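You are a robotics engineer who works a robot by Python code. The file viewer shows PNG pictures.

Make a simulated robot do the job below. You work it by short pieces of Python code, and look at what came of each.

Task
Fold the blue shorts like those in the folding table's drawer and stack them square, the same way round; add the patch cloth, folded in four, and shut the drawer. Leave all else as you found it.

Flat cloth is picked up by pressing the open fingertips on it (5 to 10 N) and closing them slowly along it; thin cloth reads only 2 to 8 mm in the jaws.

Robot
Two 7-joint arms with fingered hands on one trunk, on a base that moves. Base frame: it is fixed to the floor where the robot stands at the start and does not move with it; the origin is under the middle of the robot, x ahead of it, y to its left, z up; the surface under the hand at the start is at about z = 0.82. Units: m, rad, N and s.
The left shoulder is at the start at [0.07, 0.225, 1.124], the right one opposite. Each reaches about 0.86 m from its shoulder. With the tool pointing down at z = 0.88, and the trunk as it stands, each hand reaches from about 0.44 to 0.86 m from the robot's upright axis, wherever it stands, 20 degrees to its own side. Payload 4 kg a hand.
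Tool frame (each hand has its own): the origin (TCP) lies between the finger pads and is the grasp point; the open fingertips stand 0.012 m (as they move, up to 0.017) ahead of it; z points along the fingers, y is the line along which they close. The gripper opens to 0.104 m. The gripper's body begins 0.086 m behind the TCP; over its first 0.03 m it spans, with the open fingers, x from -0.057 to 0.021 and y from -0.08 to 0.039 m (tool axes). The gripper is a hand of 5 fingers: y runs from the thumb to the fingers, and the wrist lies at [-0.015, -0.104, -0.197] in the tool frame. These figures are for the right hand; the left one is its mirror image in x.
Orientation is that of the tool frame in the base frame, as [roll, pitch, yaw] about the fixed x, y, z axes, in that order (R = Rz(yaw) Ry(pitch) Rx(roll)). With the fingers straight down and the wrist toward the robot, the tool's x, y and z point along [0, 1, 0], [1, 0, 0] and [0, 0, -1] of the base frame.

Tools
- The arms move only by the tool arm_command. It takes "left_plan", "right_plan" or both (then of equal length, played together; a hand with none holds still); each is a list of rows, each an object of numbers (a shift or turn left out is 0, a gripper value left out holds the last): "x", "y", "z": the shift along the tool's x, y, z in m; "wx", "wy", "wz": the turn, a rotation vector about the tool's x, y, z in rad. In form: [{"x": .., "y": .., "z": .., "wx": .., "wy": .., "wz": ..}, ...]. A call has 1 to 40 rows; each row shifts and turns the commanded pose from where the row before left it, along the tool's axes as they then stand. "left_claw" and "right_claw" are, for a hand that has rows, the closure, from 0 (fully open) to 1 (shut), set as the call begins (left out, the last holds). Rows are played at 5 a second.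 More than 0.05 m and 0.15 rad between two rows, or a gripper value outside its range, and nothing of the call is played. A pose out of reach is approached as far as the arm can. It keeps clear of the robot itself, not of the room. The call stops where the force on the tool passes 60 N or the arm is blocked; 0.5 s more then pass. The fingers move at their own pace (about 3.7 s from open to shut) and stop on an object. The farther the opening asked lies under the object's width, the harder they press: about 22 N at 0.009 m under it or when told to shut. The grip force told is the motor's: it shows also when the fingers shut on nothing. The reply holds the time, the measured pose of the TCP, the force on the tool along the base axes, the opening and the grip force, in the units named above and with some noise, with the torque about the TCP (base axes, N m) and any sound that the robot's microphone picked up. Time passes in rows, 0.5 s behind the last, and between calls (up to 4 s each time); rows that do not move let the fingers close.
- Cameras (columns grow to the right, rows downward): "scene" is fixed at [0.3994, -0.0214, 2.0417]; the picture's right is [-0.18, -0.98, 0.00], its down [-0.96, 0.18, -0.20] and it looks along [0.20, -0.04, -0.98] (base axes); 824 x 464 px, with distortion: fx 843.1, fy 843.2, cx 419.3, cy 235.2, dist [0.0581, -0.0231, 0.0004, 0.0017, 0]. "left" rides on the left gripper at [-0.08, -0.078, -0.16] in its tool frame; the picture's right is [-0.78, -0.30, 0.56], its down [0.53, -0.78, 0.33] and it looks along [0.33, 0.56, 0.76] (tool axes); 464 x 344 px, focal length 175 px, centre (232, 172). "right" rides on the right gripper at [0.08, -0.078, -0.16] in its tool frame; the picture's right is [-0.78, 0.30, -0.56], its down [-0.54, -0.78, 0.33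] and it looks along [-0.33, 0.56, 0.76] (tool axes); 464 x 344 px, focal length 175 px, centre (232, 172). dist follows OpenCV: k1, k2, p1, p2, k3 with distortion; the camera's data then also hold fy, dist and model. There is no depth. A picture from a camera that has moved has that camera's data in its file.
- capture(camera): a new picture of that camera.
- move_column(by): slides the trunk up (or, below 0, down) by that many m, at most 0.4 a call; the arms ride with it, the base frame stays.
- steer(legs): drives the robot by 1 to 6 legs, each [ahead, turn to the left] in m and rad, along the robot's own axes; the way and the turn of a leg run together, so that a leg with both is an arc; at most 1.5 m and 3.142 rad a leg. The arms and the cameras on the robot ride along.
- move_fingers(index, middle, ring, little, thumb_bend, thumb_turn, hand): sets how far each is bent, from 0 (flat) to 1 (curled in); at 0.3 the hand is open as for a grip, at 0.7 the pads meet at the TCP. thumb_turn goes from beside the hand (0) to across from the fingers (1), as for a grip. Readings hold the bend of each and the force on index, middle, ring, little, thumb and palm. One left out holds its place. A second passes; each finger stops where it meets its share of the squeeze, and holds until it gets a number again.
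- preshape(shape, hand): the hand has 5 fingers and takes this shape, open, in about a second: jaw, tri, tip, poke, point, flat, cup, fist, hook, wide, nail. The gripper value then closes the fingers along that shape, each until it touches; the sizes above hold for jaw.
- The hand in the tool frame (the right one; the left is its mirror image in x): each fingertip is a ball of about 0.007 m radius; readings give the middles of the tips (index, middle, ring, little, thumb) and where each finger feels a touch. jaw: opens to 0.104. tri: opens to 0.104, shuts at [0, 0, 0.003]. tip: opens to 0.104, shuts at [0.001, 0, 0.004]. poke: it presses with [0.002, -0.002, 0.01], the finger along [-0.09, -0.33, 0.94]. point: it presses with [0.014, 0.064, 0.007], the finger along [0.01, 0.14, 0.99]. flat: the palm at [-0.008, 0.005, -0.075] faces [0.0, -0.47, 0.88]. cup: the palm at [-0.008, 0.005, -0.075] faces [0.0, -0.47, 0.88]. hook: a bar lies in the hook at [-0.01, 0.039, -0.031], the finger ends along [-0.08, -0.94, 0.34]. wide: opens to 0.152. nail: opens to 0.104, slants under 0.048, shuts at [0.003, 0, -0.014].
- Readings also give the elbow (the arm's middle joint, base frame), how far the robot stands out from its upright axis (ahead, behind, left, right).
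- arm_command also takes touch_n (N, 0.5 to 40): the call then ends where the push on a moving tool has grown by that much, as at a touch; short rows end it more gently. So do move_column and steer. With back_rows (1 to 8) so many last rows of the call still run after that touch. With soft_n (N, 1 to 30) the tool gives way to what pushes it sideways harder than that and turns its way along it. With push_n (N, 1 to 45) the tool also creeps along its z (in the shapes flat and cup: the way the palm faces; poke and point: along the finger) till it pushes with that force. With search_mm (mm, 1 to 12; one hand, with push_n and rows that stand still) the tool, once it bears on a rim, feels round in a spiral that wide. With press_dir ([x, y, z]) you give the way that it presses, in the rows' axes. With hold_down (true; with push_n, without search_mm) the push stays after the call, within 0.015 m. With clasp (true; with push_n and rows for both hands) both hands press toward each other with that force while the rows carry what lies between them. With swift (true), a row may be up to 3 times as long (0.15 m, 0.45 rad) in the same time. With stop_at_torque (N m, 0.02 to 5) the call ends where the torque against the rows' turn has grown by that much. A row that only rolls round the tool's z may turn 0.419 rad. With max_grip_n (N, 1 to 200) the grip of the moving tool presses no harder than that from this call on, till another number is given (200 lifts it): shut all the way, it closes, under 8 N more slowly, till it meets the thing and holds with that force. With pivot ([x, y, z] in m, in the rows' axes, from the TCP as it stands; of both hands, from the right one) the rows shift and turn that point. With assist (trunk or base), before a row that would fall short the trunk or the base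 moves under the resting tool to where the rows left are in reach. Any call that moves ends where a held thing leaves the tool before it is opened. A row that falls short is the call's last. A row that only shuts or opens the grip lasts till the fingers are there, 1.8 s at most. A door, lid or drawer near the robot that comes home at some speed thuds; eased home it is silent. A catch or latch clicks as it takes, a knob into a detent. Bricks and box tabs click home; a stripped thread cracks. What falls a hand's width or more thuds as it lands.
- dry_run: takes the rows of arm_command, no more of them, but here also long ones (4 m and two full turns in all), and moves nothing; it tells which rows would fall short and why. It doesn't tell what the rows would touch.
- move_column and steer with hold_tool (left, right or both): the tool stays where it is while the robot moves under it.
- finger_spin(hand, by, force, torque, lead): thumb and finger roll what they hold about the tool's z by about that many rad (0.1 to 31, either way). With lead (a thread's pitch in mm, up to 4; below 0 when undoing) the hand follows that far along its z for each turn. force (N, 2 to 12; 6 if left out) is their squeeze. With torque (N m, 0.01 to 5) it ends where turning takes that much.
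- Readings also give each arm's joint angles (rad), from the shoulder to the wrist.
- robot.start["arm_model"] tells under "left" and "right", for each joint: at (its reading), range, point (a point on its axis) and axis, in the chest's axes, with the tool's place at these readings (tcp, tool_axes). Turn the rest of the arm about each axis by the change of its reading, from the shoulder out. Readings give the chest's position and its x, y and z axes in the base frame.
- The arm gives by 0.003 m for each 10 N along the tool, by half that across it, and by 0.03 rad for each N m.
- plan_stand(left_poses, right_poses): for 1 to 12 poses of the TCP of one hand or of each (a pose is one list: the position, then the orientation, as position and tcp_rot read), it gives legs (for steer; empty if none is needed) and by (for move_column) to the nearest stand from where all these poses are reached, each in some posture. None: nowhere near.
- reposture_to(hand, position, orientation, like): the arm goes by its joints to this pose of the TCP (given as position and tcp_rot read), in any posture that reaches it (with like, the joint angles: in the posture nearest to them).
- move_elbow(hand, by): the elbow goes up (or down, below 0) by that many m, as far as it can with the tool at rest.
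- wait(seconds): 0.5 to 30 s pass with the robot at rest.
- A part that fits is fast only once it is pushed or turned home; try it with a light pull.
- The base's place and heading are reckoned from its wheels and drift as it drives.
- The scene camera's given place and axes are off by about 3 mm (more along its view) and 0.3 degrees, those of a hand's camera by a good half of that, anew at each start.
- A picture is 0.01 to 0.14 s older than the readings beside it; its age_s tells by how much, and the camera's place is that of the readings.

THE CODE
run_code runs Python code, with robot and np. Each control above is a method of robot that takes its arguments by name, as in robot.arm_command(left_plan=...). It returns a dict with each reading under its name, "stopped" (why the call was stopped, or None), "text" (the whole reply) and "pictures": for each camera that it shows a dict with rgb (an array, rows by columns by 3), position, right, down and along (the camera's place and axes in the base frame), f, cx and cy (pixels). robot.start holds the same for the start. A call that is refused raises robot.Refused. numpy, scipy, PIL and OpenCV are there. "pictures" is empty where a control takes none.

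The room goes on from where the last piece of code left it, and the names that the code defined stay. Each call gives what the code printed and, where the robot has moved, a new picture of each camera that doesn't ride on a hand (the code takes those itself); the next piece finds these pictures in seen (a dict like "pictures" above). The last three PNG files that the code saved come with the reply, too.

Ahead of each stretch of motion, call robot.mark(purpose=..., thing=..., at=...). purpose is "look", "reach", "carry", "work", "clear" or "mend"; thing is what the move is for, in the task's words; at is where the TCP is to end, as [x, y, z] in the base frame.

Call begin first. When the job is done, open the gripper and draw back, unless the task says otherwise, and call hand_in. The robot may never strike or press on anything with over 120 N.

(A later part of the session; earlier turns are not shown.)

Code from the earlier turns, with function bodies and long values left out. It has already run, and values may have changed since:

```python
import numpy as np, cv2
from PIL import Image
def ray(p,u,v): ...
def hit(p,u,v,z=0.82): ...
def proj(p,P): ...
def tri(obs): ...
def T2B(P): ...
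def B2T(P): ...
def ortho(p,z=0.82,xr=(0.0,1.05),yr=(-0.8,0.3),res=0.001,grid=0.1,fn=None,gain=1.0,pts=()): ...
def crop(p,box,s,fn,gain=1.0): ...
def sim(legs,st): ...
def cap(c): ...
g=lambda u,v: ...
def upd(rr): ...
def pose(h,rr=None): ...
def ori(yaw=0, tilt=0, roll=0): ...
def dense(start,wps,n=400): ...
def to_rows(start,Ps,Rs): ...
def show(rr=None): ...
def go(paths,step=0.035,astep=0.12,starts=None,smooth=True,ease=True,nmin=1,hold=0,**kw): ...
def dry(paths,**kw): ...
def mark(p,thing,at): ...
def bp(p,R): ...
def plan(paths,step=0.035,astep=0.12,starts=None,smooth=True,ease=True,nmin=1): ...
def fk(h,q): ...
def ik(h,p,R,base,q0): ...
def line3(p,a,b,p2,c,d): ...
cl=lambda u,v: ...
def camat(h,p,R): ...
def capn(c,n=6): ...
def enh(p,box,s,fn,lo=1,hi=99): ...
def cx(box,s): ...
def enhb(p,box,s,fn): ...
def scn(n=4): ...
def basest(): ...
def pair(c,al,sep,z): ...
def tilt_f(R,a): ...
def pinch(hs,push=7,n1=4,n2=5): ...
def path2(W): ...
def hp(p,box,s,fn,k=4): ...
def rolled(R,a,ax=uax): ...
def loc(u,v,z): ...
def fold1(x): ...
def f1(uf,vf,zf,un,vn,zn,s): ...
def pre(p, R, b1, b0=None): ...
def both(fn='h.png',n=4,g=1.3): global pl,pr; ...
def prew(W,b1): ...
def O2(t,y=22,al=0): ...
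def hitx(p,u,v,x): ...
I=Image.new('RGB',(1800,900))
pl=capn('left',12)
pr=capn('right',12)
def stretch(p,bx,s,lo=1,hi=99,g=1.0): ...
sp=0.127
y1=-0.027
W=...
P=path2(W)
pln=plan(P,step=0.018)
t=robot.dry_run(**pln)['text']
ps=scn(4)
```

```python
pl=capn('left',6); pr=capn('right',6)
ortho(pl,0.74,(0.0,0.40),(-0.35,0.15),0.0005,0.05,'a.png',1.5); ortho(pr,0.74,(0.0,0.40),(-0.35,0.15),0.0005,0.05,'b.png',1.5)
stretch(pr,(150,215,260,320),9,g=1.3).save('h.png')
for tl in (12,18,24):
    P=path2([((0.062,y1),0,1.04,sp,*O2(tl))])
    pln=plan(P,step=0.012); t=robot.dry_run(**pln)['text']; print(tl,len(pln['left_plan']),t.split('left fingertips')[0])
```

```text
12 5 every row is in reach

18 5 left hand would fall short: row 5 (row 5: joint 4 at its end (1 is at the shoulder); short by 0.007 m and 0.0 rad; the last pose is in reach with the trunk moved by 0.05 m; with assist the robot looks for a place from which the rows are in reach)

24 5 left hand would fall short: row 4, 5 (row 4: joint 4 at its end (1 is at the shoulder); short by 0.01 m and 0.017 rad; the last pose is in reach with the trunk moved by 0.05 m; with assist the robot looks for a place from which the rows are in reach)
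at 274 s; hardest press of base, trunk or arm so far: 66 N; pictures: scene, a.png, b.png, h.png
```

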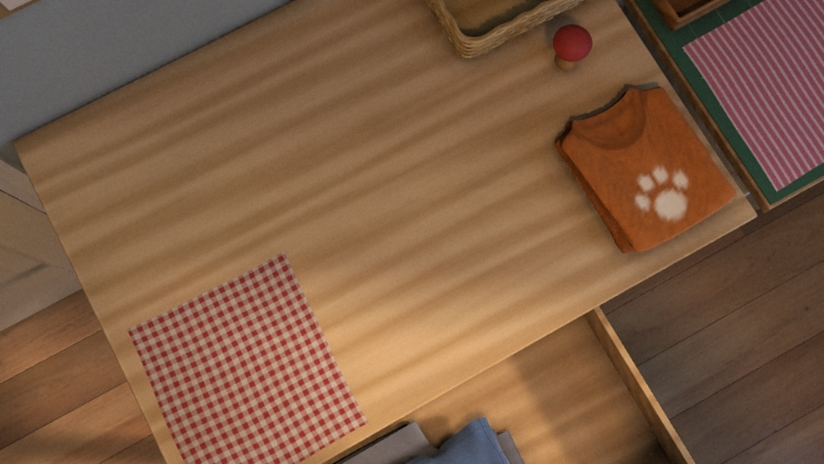

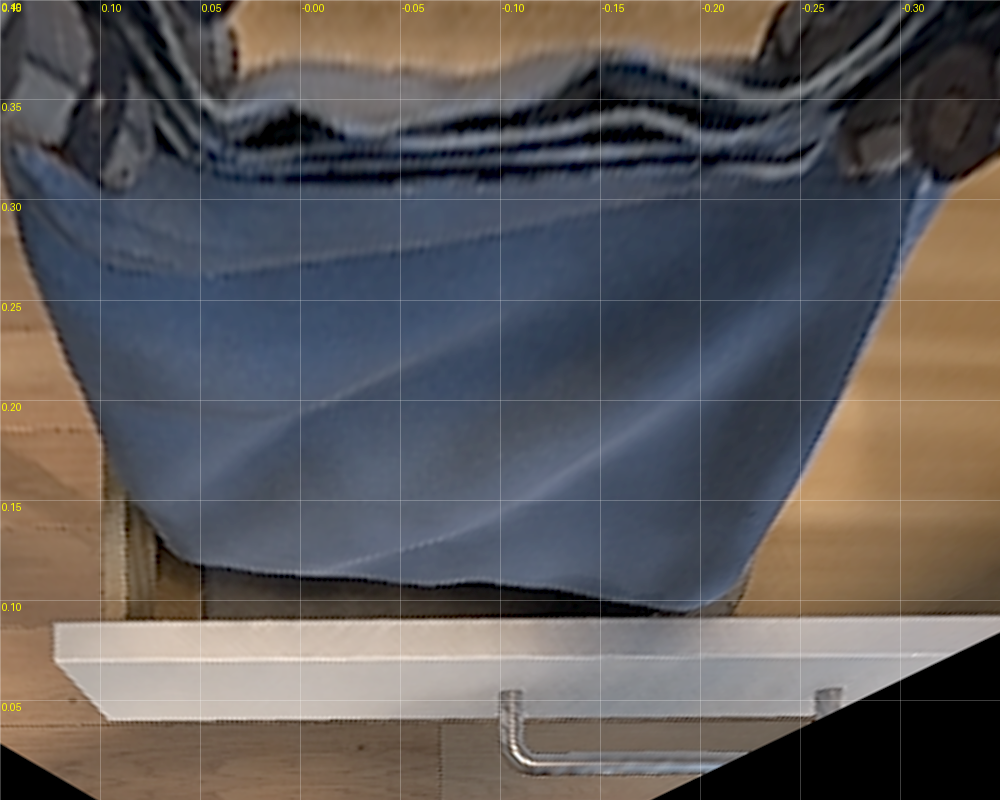

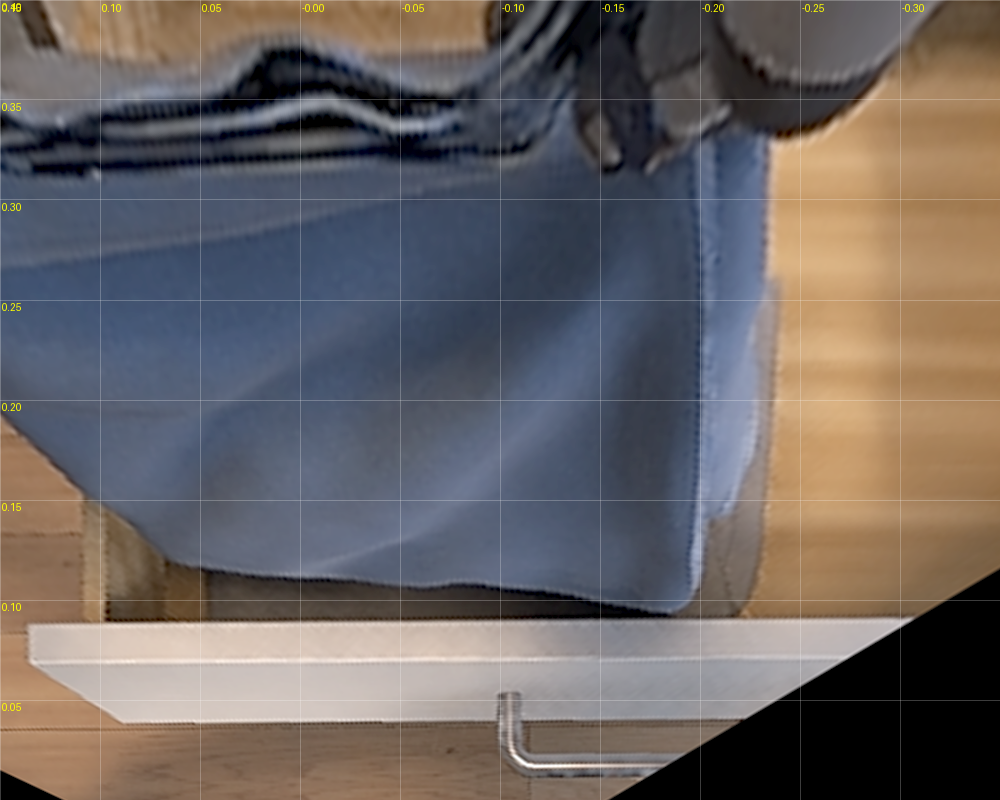

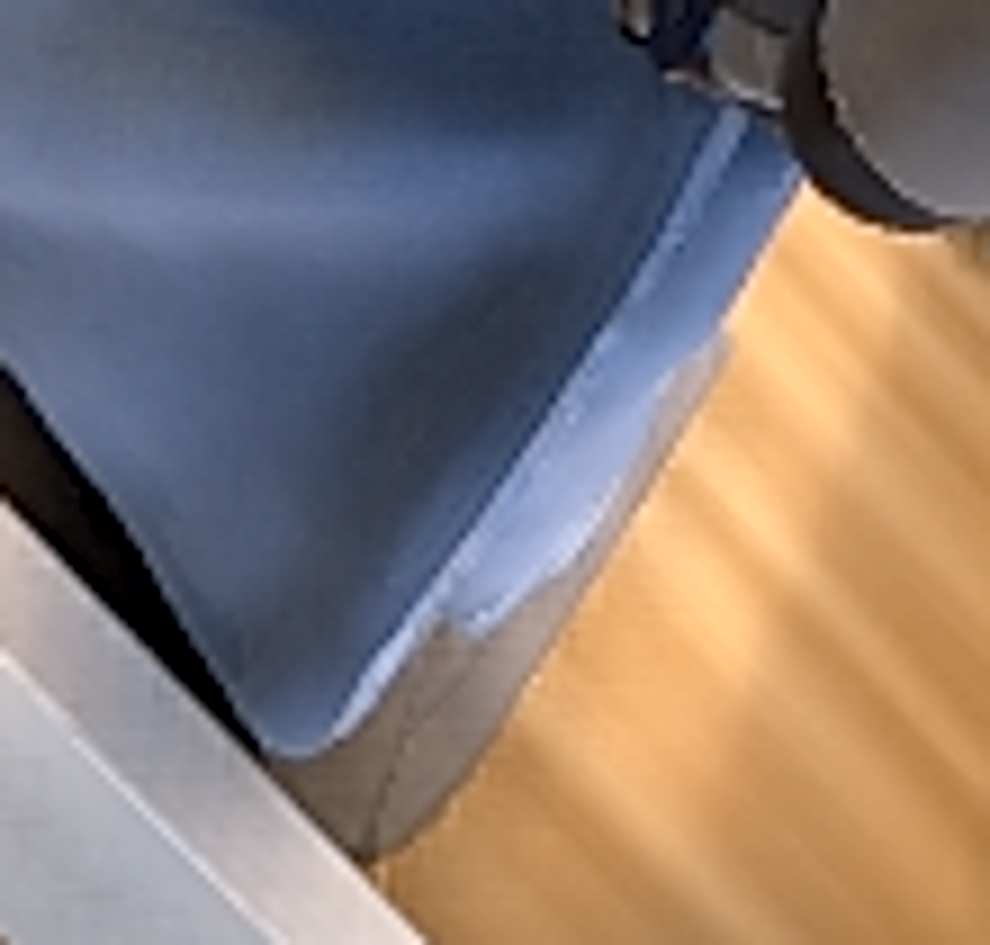

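```python
y2=-0.031
P=path2([((0.068,-0.028),0,1.03,sp,*O2(13))])
pln=plan(P,step=0.012); t=robot.dry_run(**pln)['text']; print(t.split('left fingertips')[0])
W=[((0.068,-0.028),0,1.03,sp,*O2(13)),((0.095,-0.029),0,0.995,sp,*O2(13)),((0.16,-0.03),0,0.945,sp,*O2(14)),((0.225,y2),0,0.885,sp,*O2(16)),((0.275,y2),0,0.825,sp,*O2(18))]
P=path2(W)
pln=plan(P,step=0.016); t=robot.dry_run(**pln)['text']; print(len(pln['left_plan']),t.split('left fingertips')[0])
if t.startswith('every'):
    mark('work','blue shorts',(0.275,y2,0.825))
    go(P,step=0.016)
both('h.png',3)
ps=scn(4); ortho(ps,0.74,(0.15,0.55),(-0.4,0.2),0.0006,0.05,'o.png',1.3)
```

```text
every row is in reach

22 every row is in reach

t 278.5 stopped: None
left [0.2748 0.0333 0.8254] y [ 0.88 -0.36  0.31] z [ 0.29 -0.11 -0.95] F [-1.3 -5.1 -1. ] w 0.0 grip 21.9 ff [0.1, 0.1, 0.1, 0.0, 0.0, 0.0] q [ 0.84  0.61 -1.27  1.45  0.58 -0.45  0.5 ] elb [-0.13  0.26  1.06]
right [ 0.2746 -0.095   0.8251] y [0.88 0.35 0.31] z [ 0.28  0.12 -0.95] F [-0.3  3.7  0.6] w 0.0 grip 21.7 ff [0.0, 0.0, 0.0, 0.1, 0.1, 0.0] q [ 0.86  0.44 -1.41  1.58 -0.01 -1.    1.34] elb [ 0.05 -0.46  1.04]
base [-0.321 -0.189] 12.3 chest z 1.2379
left joints allow a turn about the tool's z of : [0.175, -3.316]
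right joints allow a turn about the tool's z of : [2.269, -1.222]
hardest press of base, trunk or arm so far : 66 N
stops so far : 1
at 278 s; hardest press of base, trunk or arm so far: 66 N; pictures: scene, h.png, o.png
```

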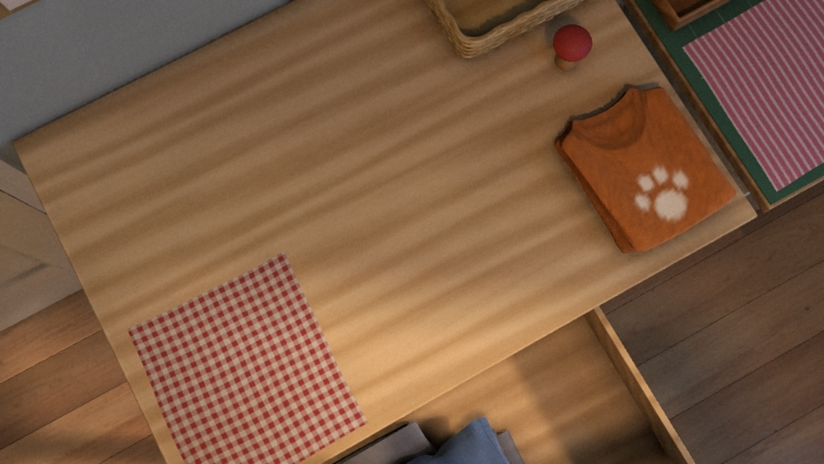

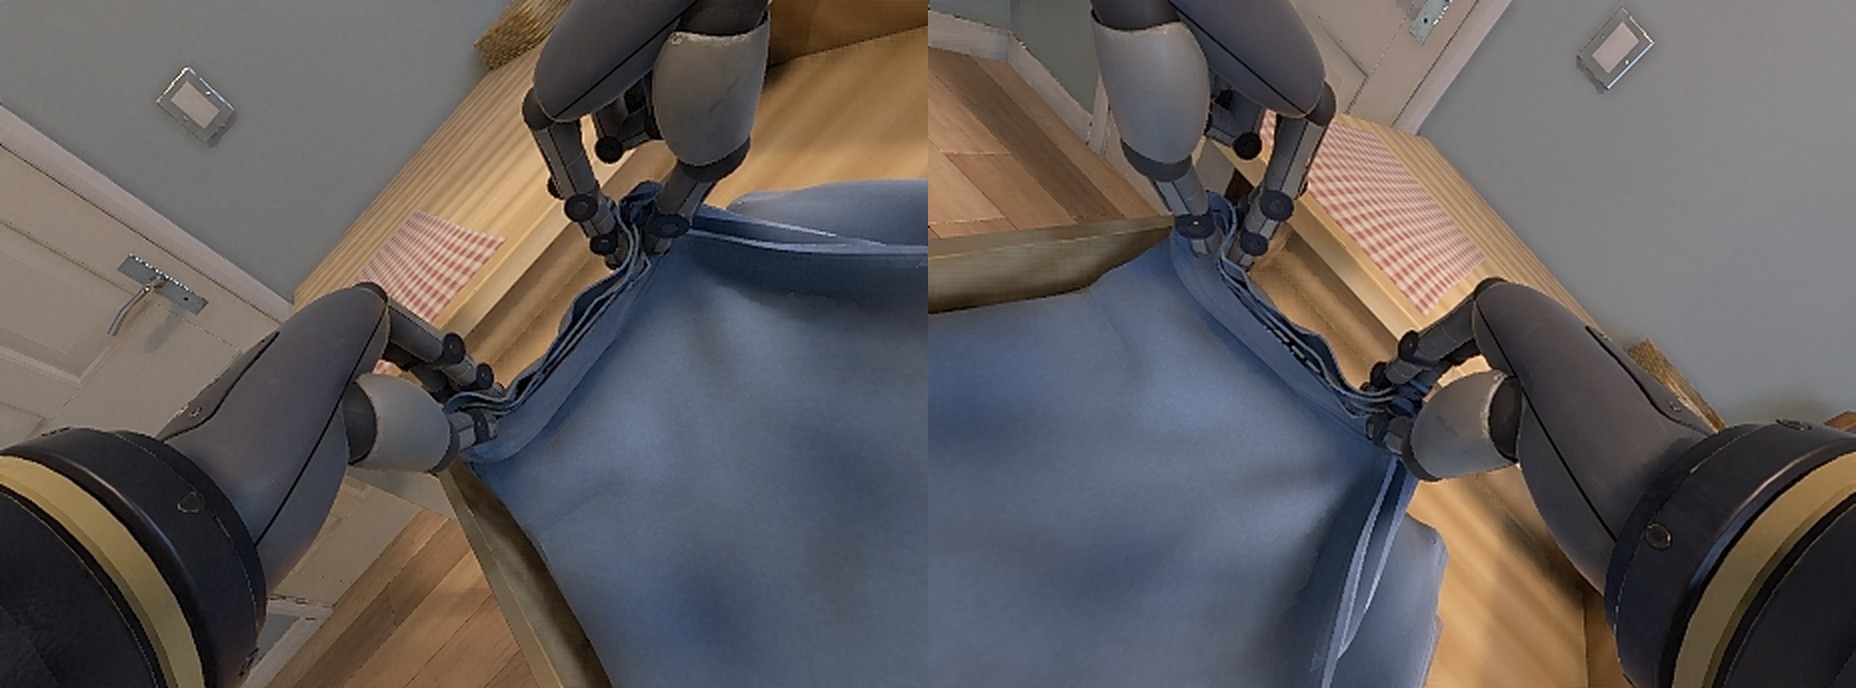

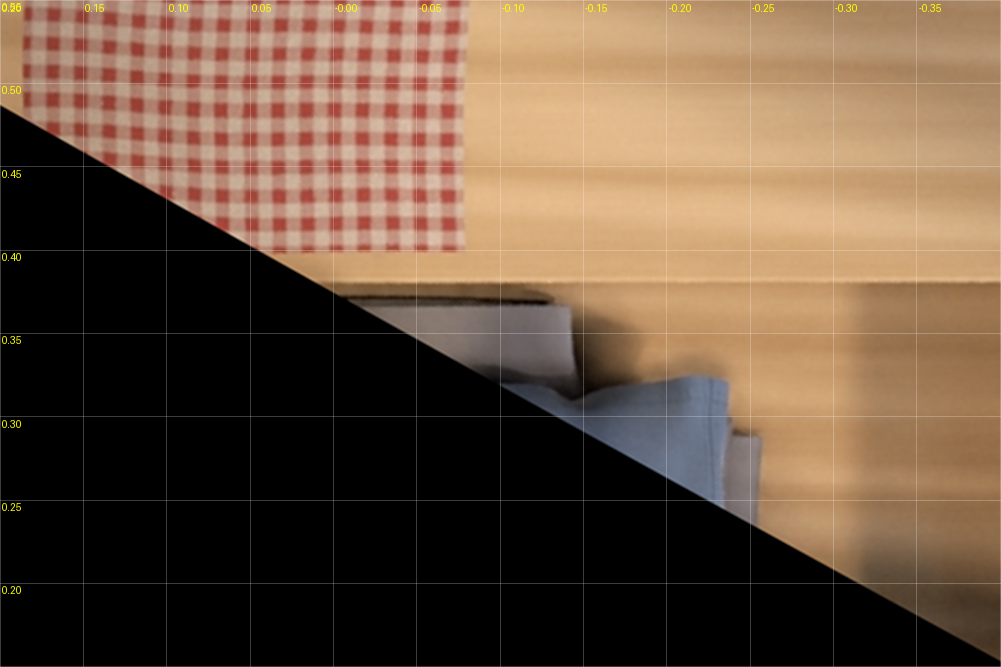

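```python
mark('work','blue shorts',(0.319,-0.034,0.764))
go(path2([((0.303,-0.033),0,0.79,sp,*O2(19)),((0.319,-0.034),0,0.764,sp,*O2(20))]),step=0.014,hold=1)
both('h.png',4)
ps=scn(4); ortho(ps,0.75,(0.15,0.55),(-0.4,0.2),0.0006,0.05,'o.png',1.3)
```

```text
t 280.4 stopped: None
left [0.3199 0.0291 0.7663] y [ 0.87 -0.35  0.35] z [ 0.32 -0.13 -0.94] F [-0.1 -3.1  0.4] w 0.0 grip 22.0 ff [0.0, 0.1, 0.0, 0.1, 0.0, 0.0] q [ 0.89  0.43 -1.41  1.05  0.74 -0.17  0.39] elb [-0.09  0.21  1.05]
right [ 0.3191 -0.0981  0.7649] y [0.87 0.35 0.34] z [ 0.32  0.13 -0.94] F [-0.8  3.9 -0.1] w 0.0 grip 21.3 ff [0.0, 0.0, 0.0, 0.0, 0.1, 0.0] q [ 0.82  0.35 -1.42  1.26 -0.15 -0.75  1.42] elb [ 0.04 -0.44  1.02]
base [-0.321 -0.189] 12.3 chest z 1.2382
left joints allow a turn about the tool's z of : [0.0, -1.396]
right joints allow a turn about the tool's z of : [1.745, -1.92]
hardest press of base, trunk or arm so far : 66 N
stops so far : 1
at 280 s; hardest press of base, trunk or arm so far: 66 N; pictures: scene, h.png, o.png
```

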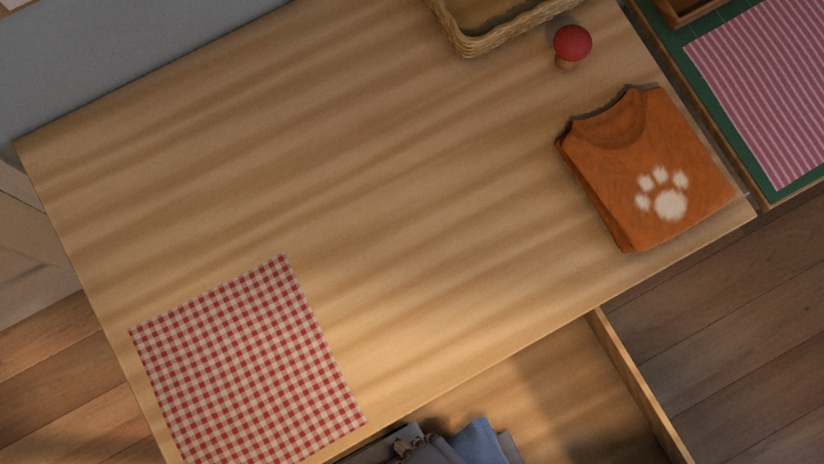

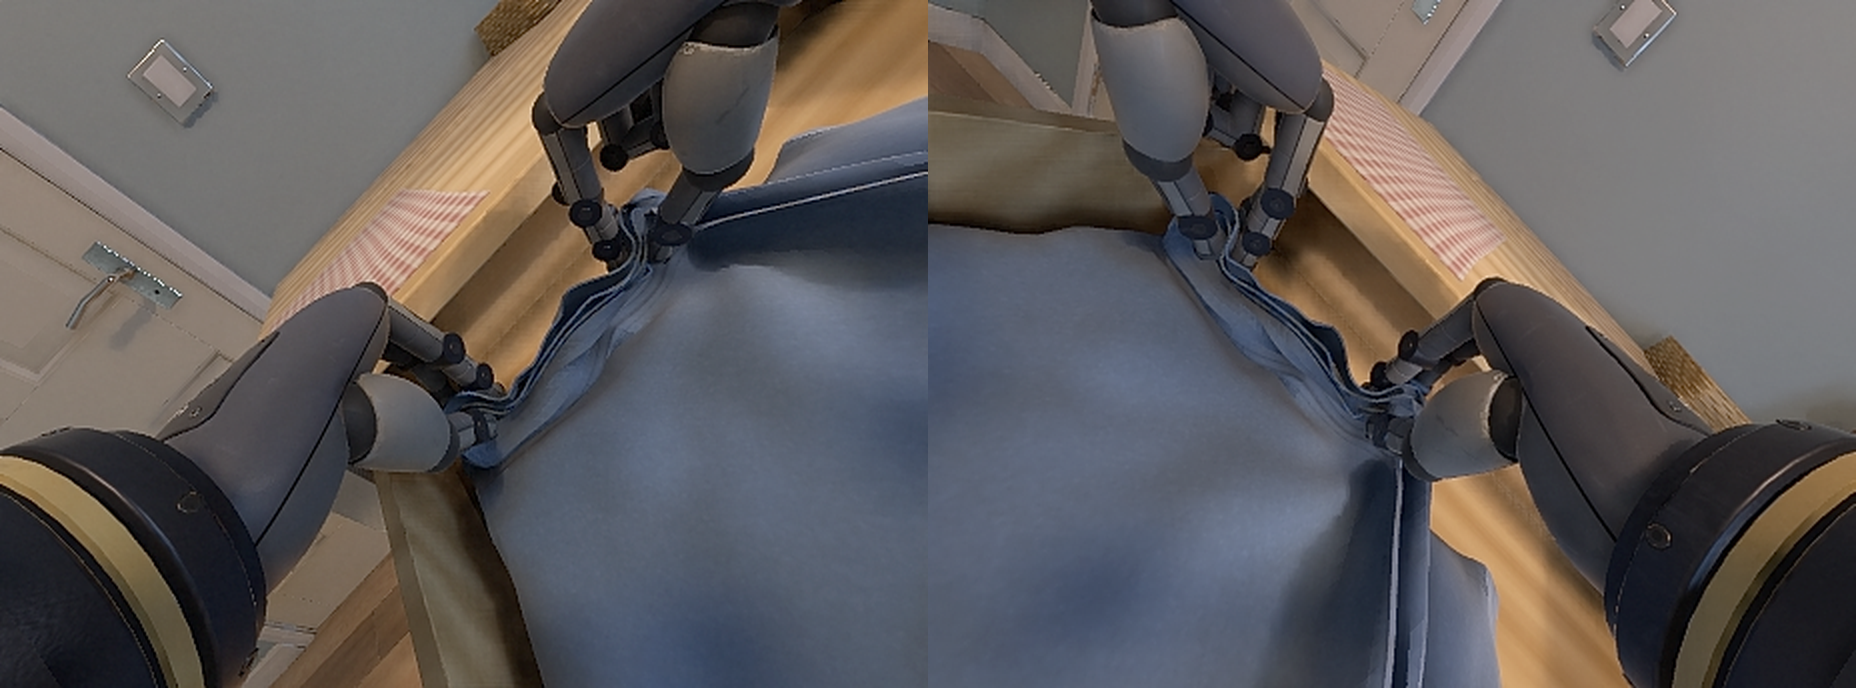

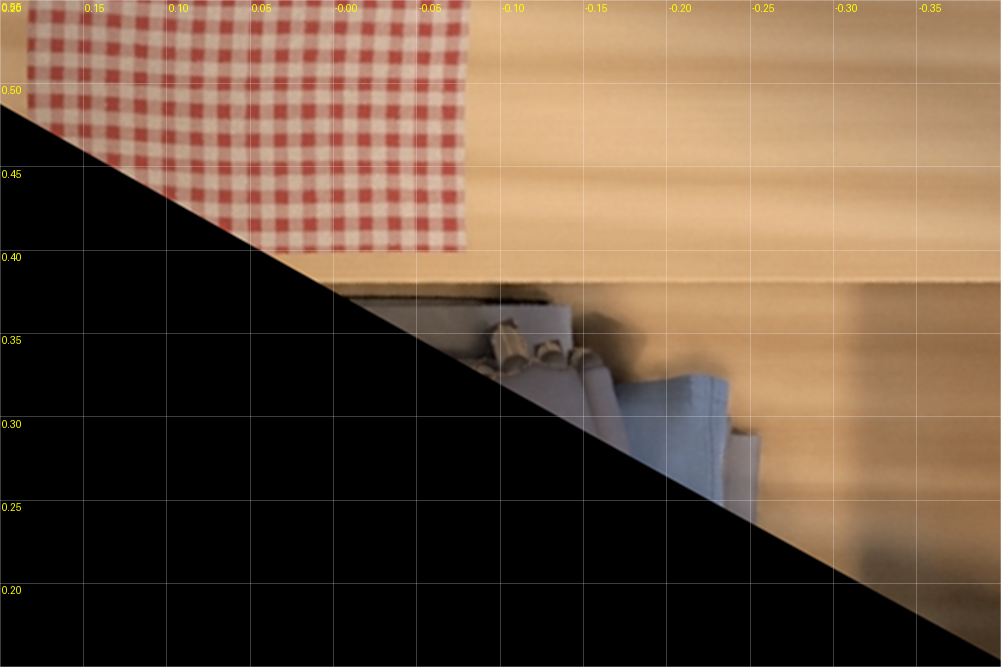

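```python
pl=capn('left',8); pr=capn('right',8)
crop(pl,(210,80,370,260),6,'a.png',1.6); crop(pr,(100,80,260,260),6,'b.png',1.6)
```

```text
at 280 s; hardest press of base, trunk or arm so far: 66 N; pictures: a.png, b.png
```

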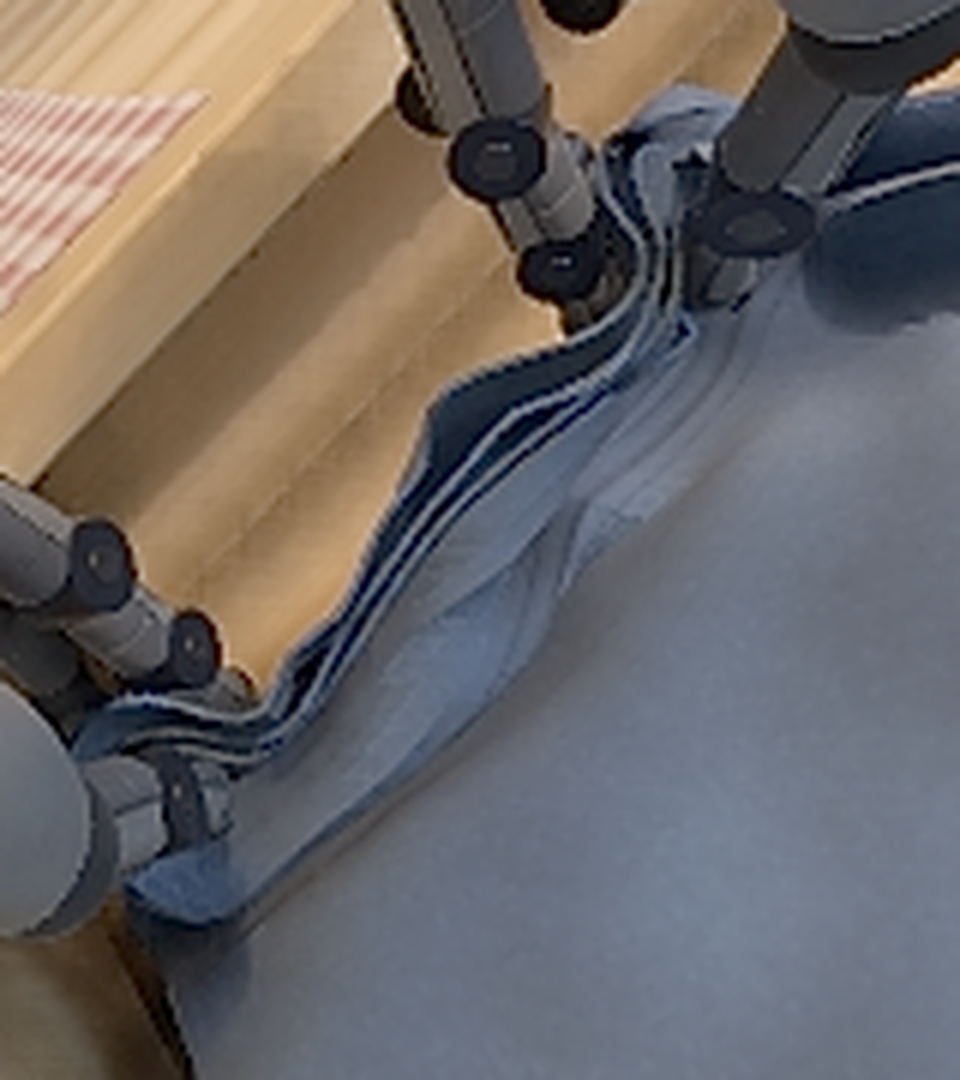

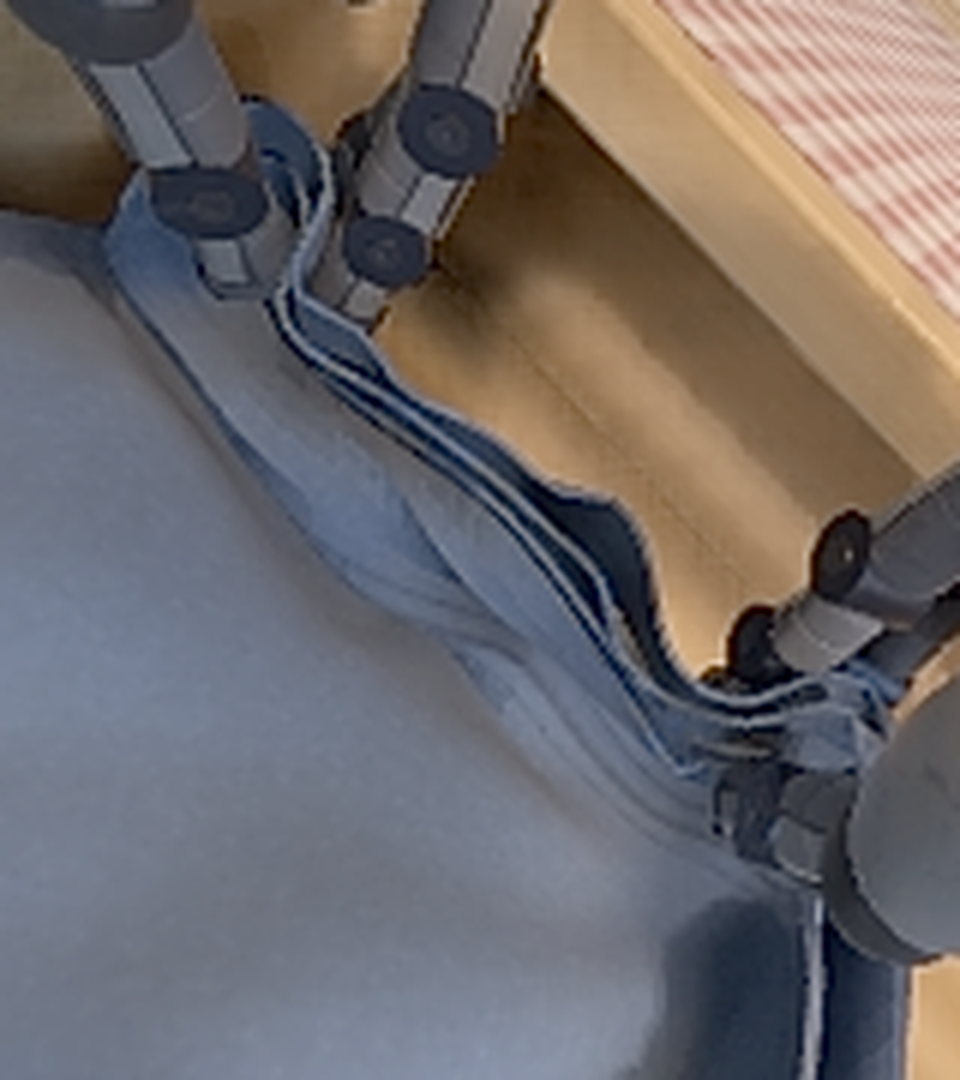

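```python
mark('clear','blue shorts',(0.29,-0.035,0.93))
go(path2([((0.324,-0.034),0,0.765,sp,*O2(22))]),nmin=2,hold=4,left_claw=0.70,right_claw=0.70)
pl=capn('left',2); pr=capn('right',2)
crop(pl,(210,80,370,260),5,'a.png',1.6)
go(path2([((0.324,-0.034),0,0.80,sp,*O2(22)),((0.315,-0.034),0,0.85,sp+0.01,*O2(16)),((0.285,-0.034),0,0.93,sp+0.03,*O2(3))]),step=0.022)
both('h.png',4)
ps=scn(4); ortho(ps,0.75,(0.15,0.55),(-0.4,0.2),0.0006,0.05,'o.png',1.3)
```

```text
t 282.0 stopped: None
left [0.3238 0.0311 0.7632] y [ 0.86 -0.35  0.37] z [ 0.34 -0.13 -0.93] F [-0.6  1.1 -0.9] w 0.0324 grip 0.0 ff [0.0, 0.0, 0.0, 0.1, 0.0, 0.1] q [ 0.88  0.42 -1.4   1.02  0.72 -0.14  0.38] elb [-0.09  0.21  1.04]
right [ 0.3243 -0.0996  0.7633] y [0.86 0.35 0.38] z [ 0.35  0.14 -0.93] F [ 1.2  0.4 -1.1] w 0.0272 grip 3.4 ff [0.0, 0.1, 0.0, 0.1, 0.1, 0.0] q [ 0.79  0.35 -1.4   1.24 -0.22 -0.73  1.46] elb [ 0.04 -0.44  1.02]
base [-0.321 -0.189] 12.3 chest z 1.2382
left_mean force : [-0.64, 0.53, -0.87]
right_mean force : [0.87, 0.88, -1.12]
left joints allow a turn about the tool's z of : [0.0, -1.047]
right joints allow a turn about the tool's z of : [1.745, -1.92]
hardest press of base, trunk or arm so far : 66 N
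stops so far : 1
t 284.4 stopped: None
left [0.2837 0.0447 0.9295] y [ 0.93 -0.37  0.06] z [ 0.05 -0.02 -1.  ] F [ 0.2  0.5 -2.6] w 0.0304 grip 0.1 ff [0.0, 0.1, 0.1, 0.1, 0.1, 0.0] q [ 1.24  0.61 -1.44  1.49  1.08 -0.82  0.37] elb [-0.07  0.27  1.15]
right [ 0.2846 -0.1118  0.9303] y [0.93 0.37 0.05] z [ 0.04  0.02 -1.  ] F [ 1.6  0.5 -0.3] w 0.0308 grip 0.0 ff [0.0, 0.1, 0.0, 0.0, 0.0, 0.0] q [ 1.14  0.48 -1.35  1.66  0.61 -1.23  1.04] elb [ 0.09 -0.47  1.12]
base [-0.321 -0.189] 12.3 chest z 1.2379
left joints allow a turn about the tool's z of : [1.571, -2.618]
right joints allow a turn about the tool's z of : [2.269, -2.269]
hardest press of base, trunk or arm so far : 66 N
stops so far : 1
at 284 s; hardest press of base, trunk or arm so far: 66 N; pictures: scene, a.png, h.png, o.png
```

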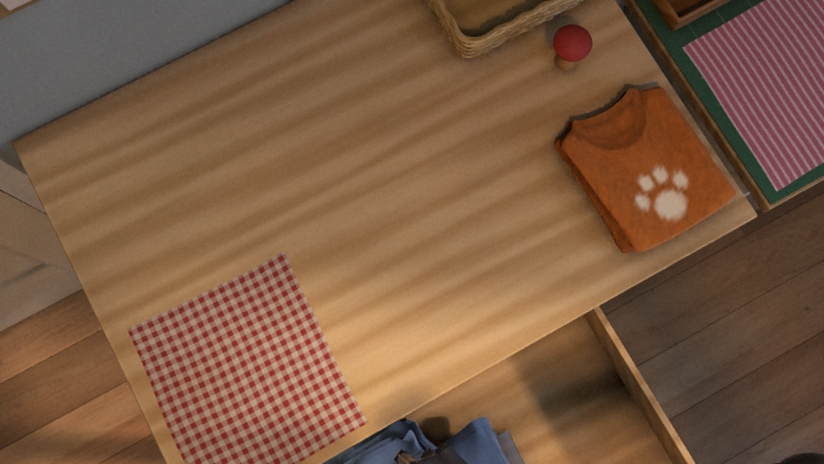

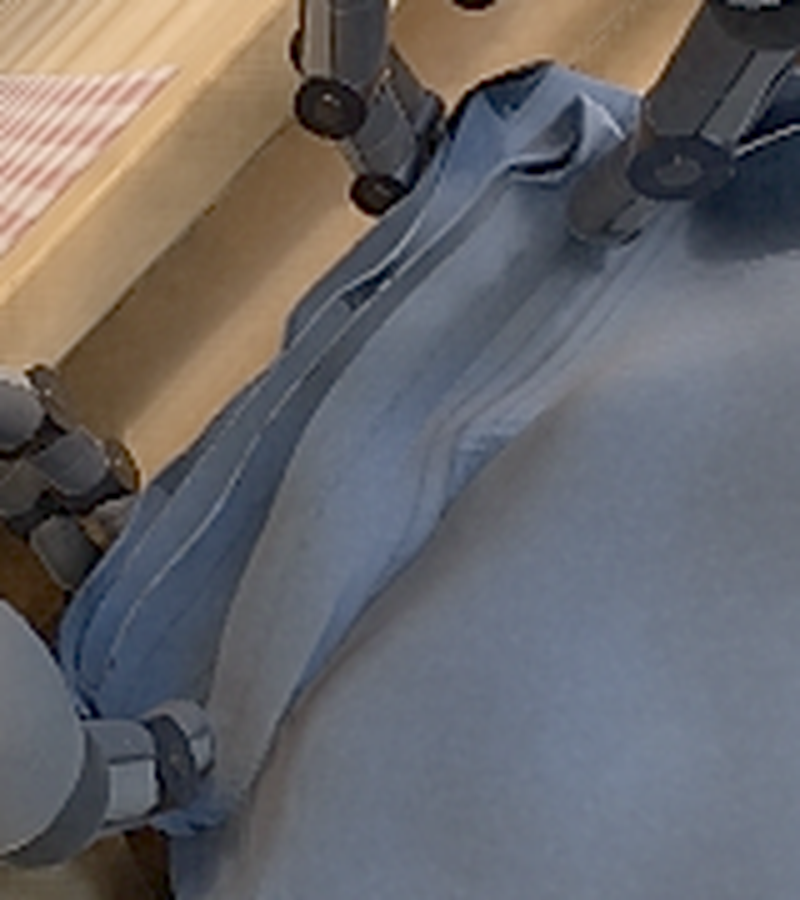

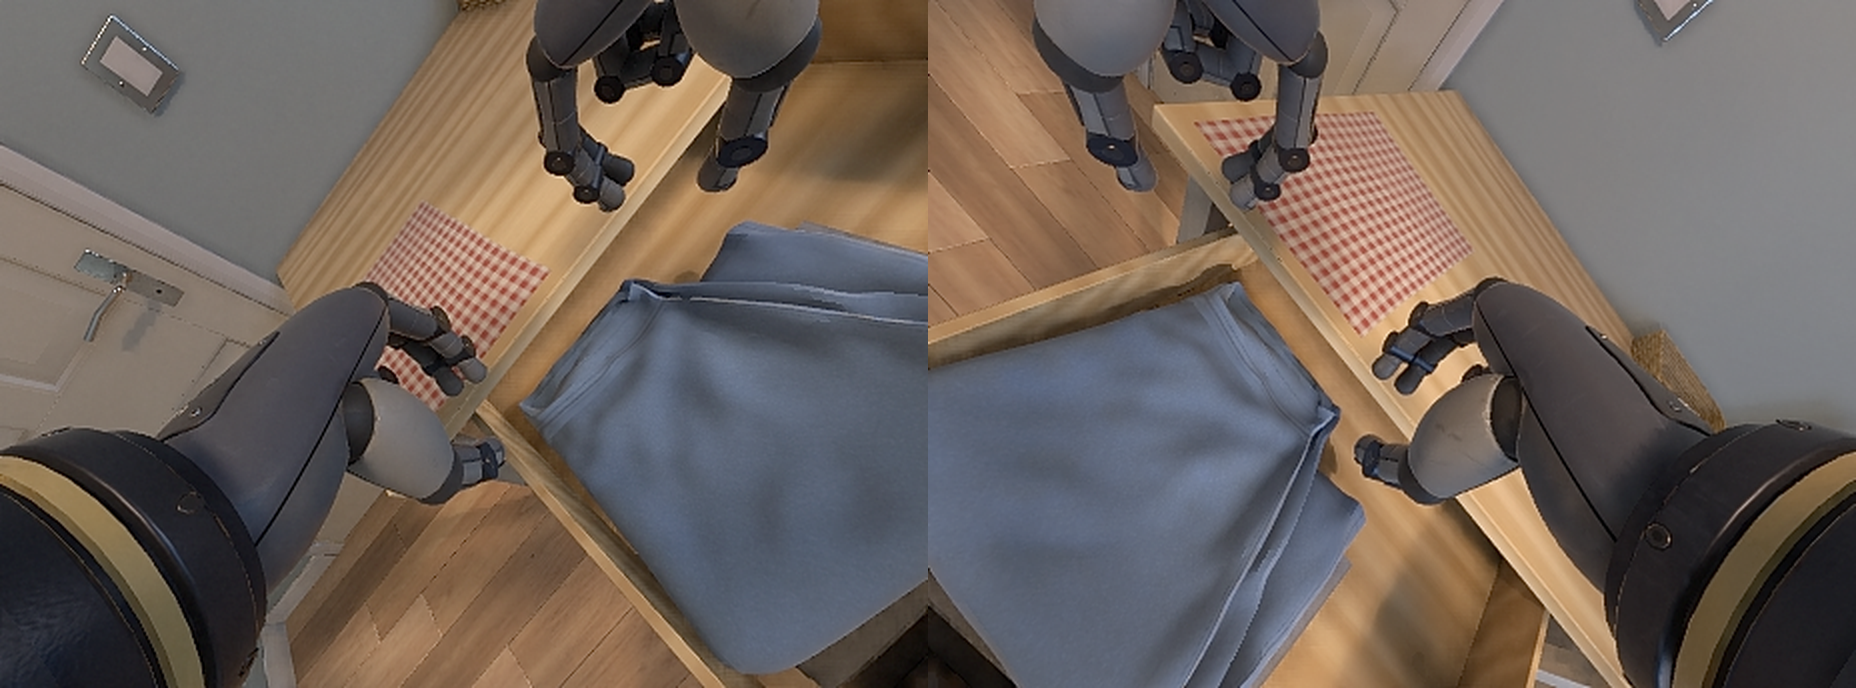

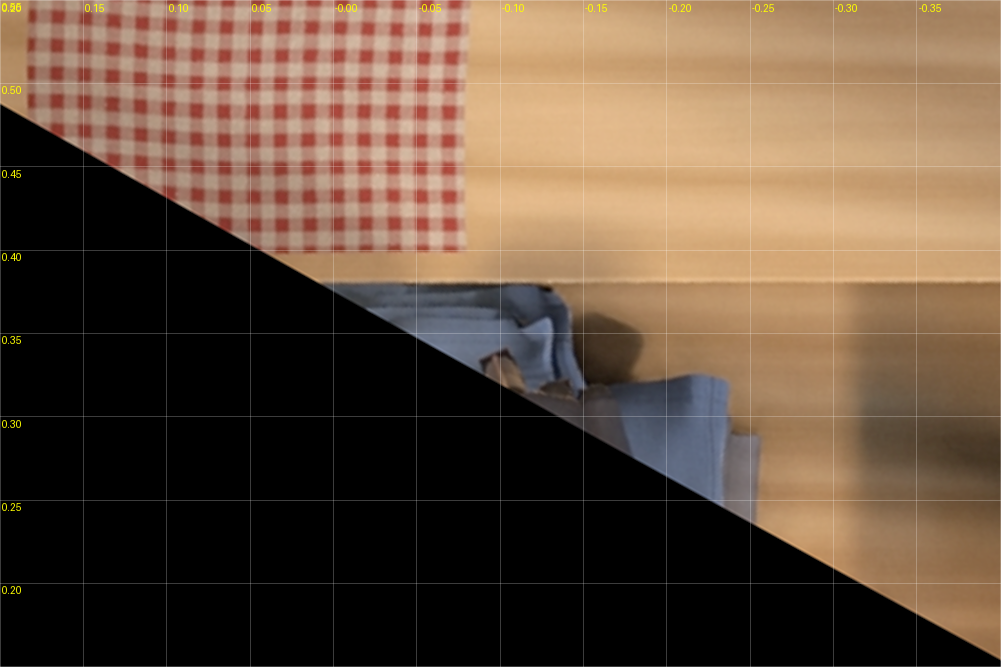

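```python
pl=capn('left',12); pr=capn('right',12)
SH=dict(l=pl,r=pr)
ortho(pl,0.75,(0.04,0.42),(-0.32,0.13),0.00045,0.05,'a.png',1.4); ortho(pr,0.75,(0.04,0.42),(-0.32,0.13),0.00045,0.05,'b.png',1.4)
I=Image.new('RGB',(1760,960))
I.paste(stretch(pl,(250,110,360,230),8,g=1.2),(0,0)); I.paste(stretch(pr,(120,125,230,245),8,g=1.2),(880,0)); I.save('h.png')
```

```text
at 284 s; hardest press of base, trunk or arm so far: 66 N; pictures: a.png, b.png, h.png
```

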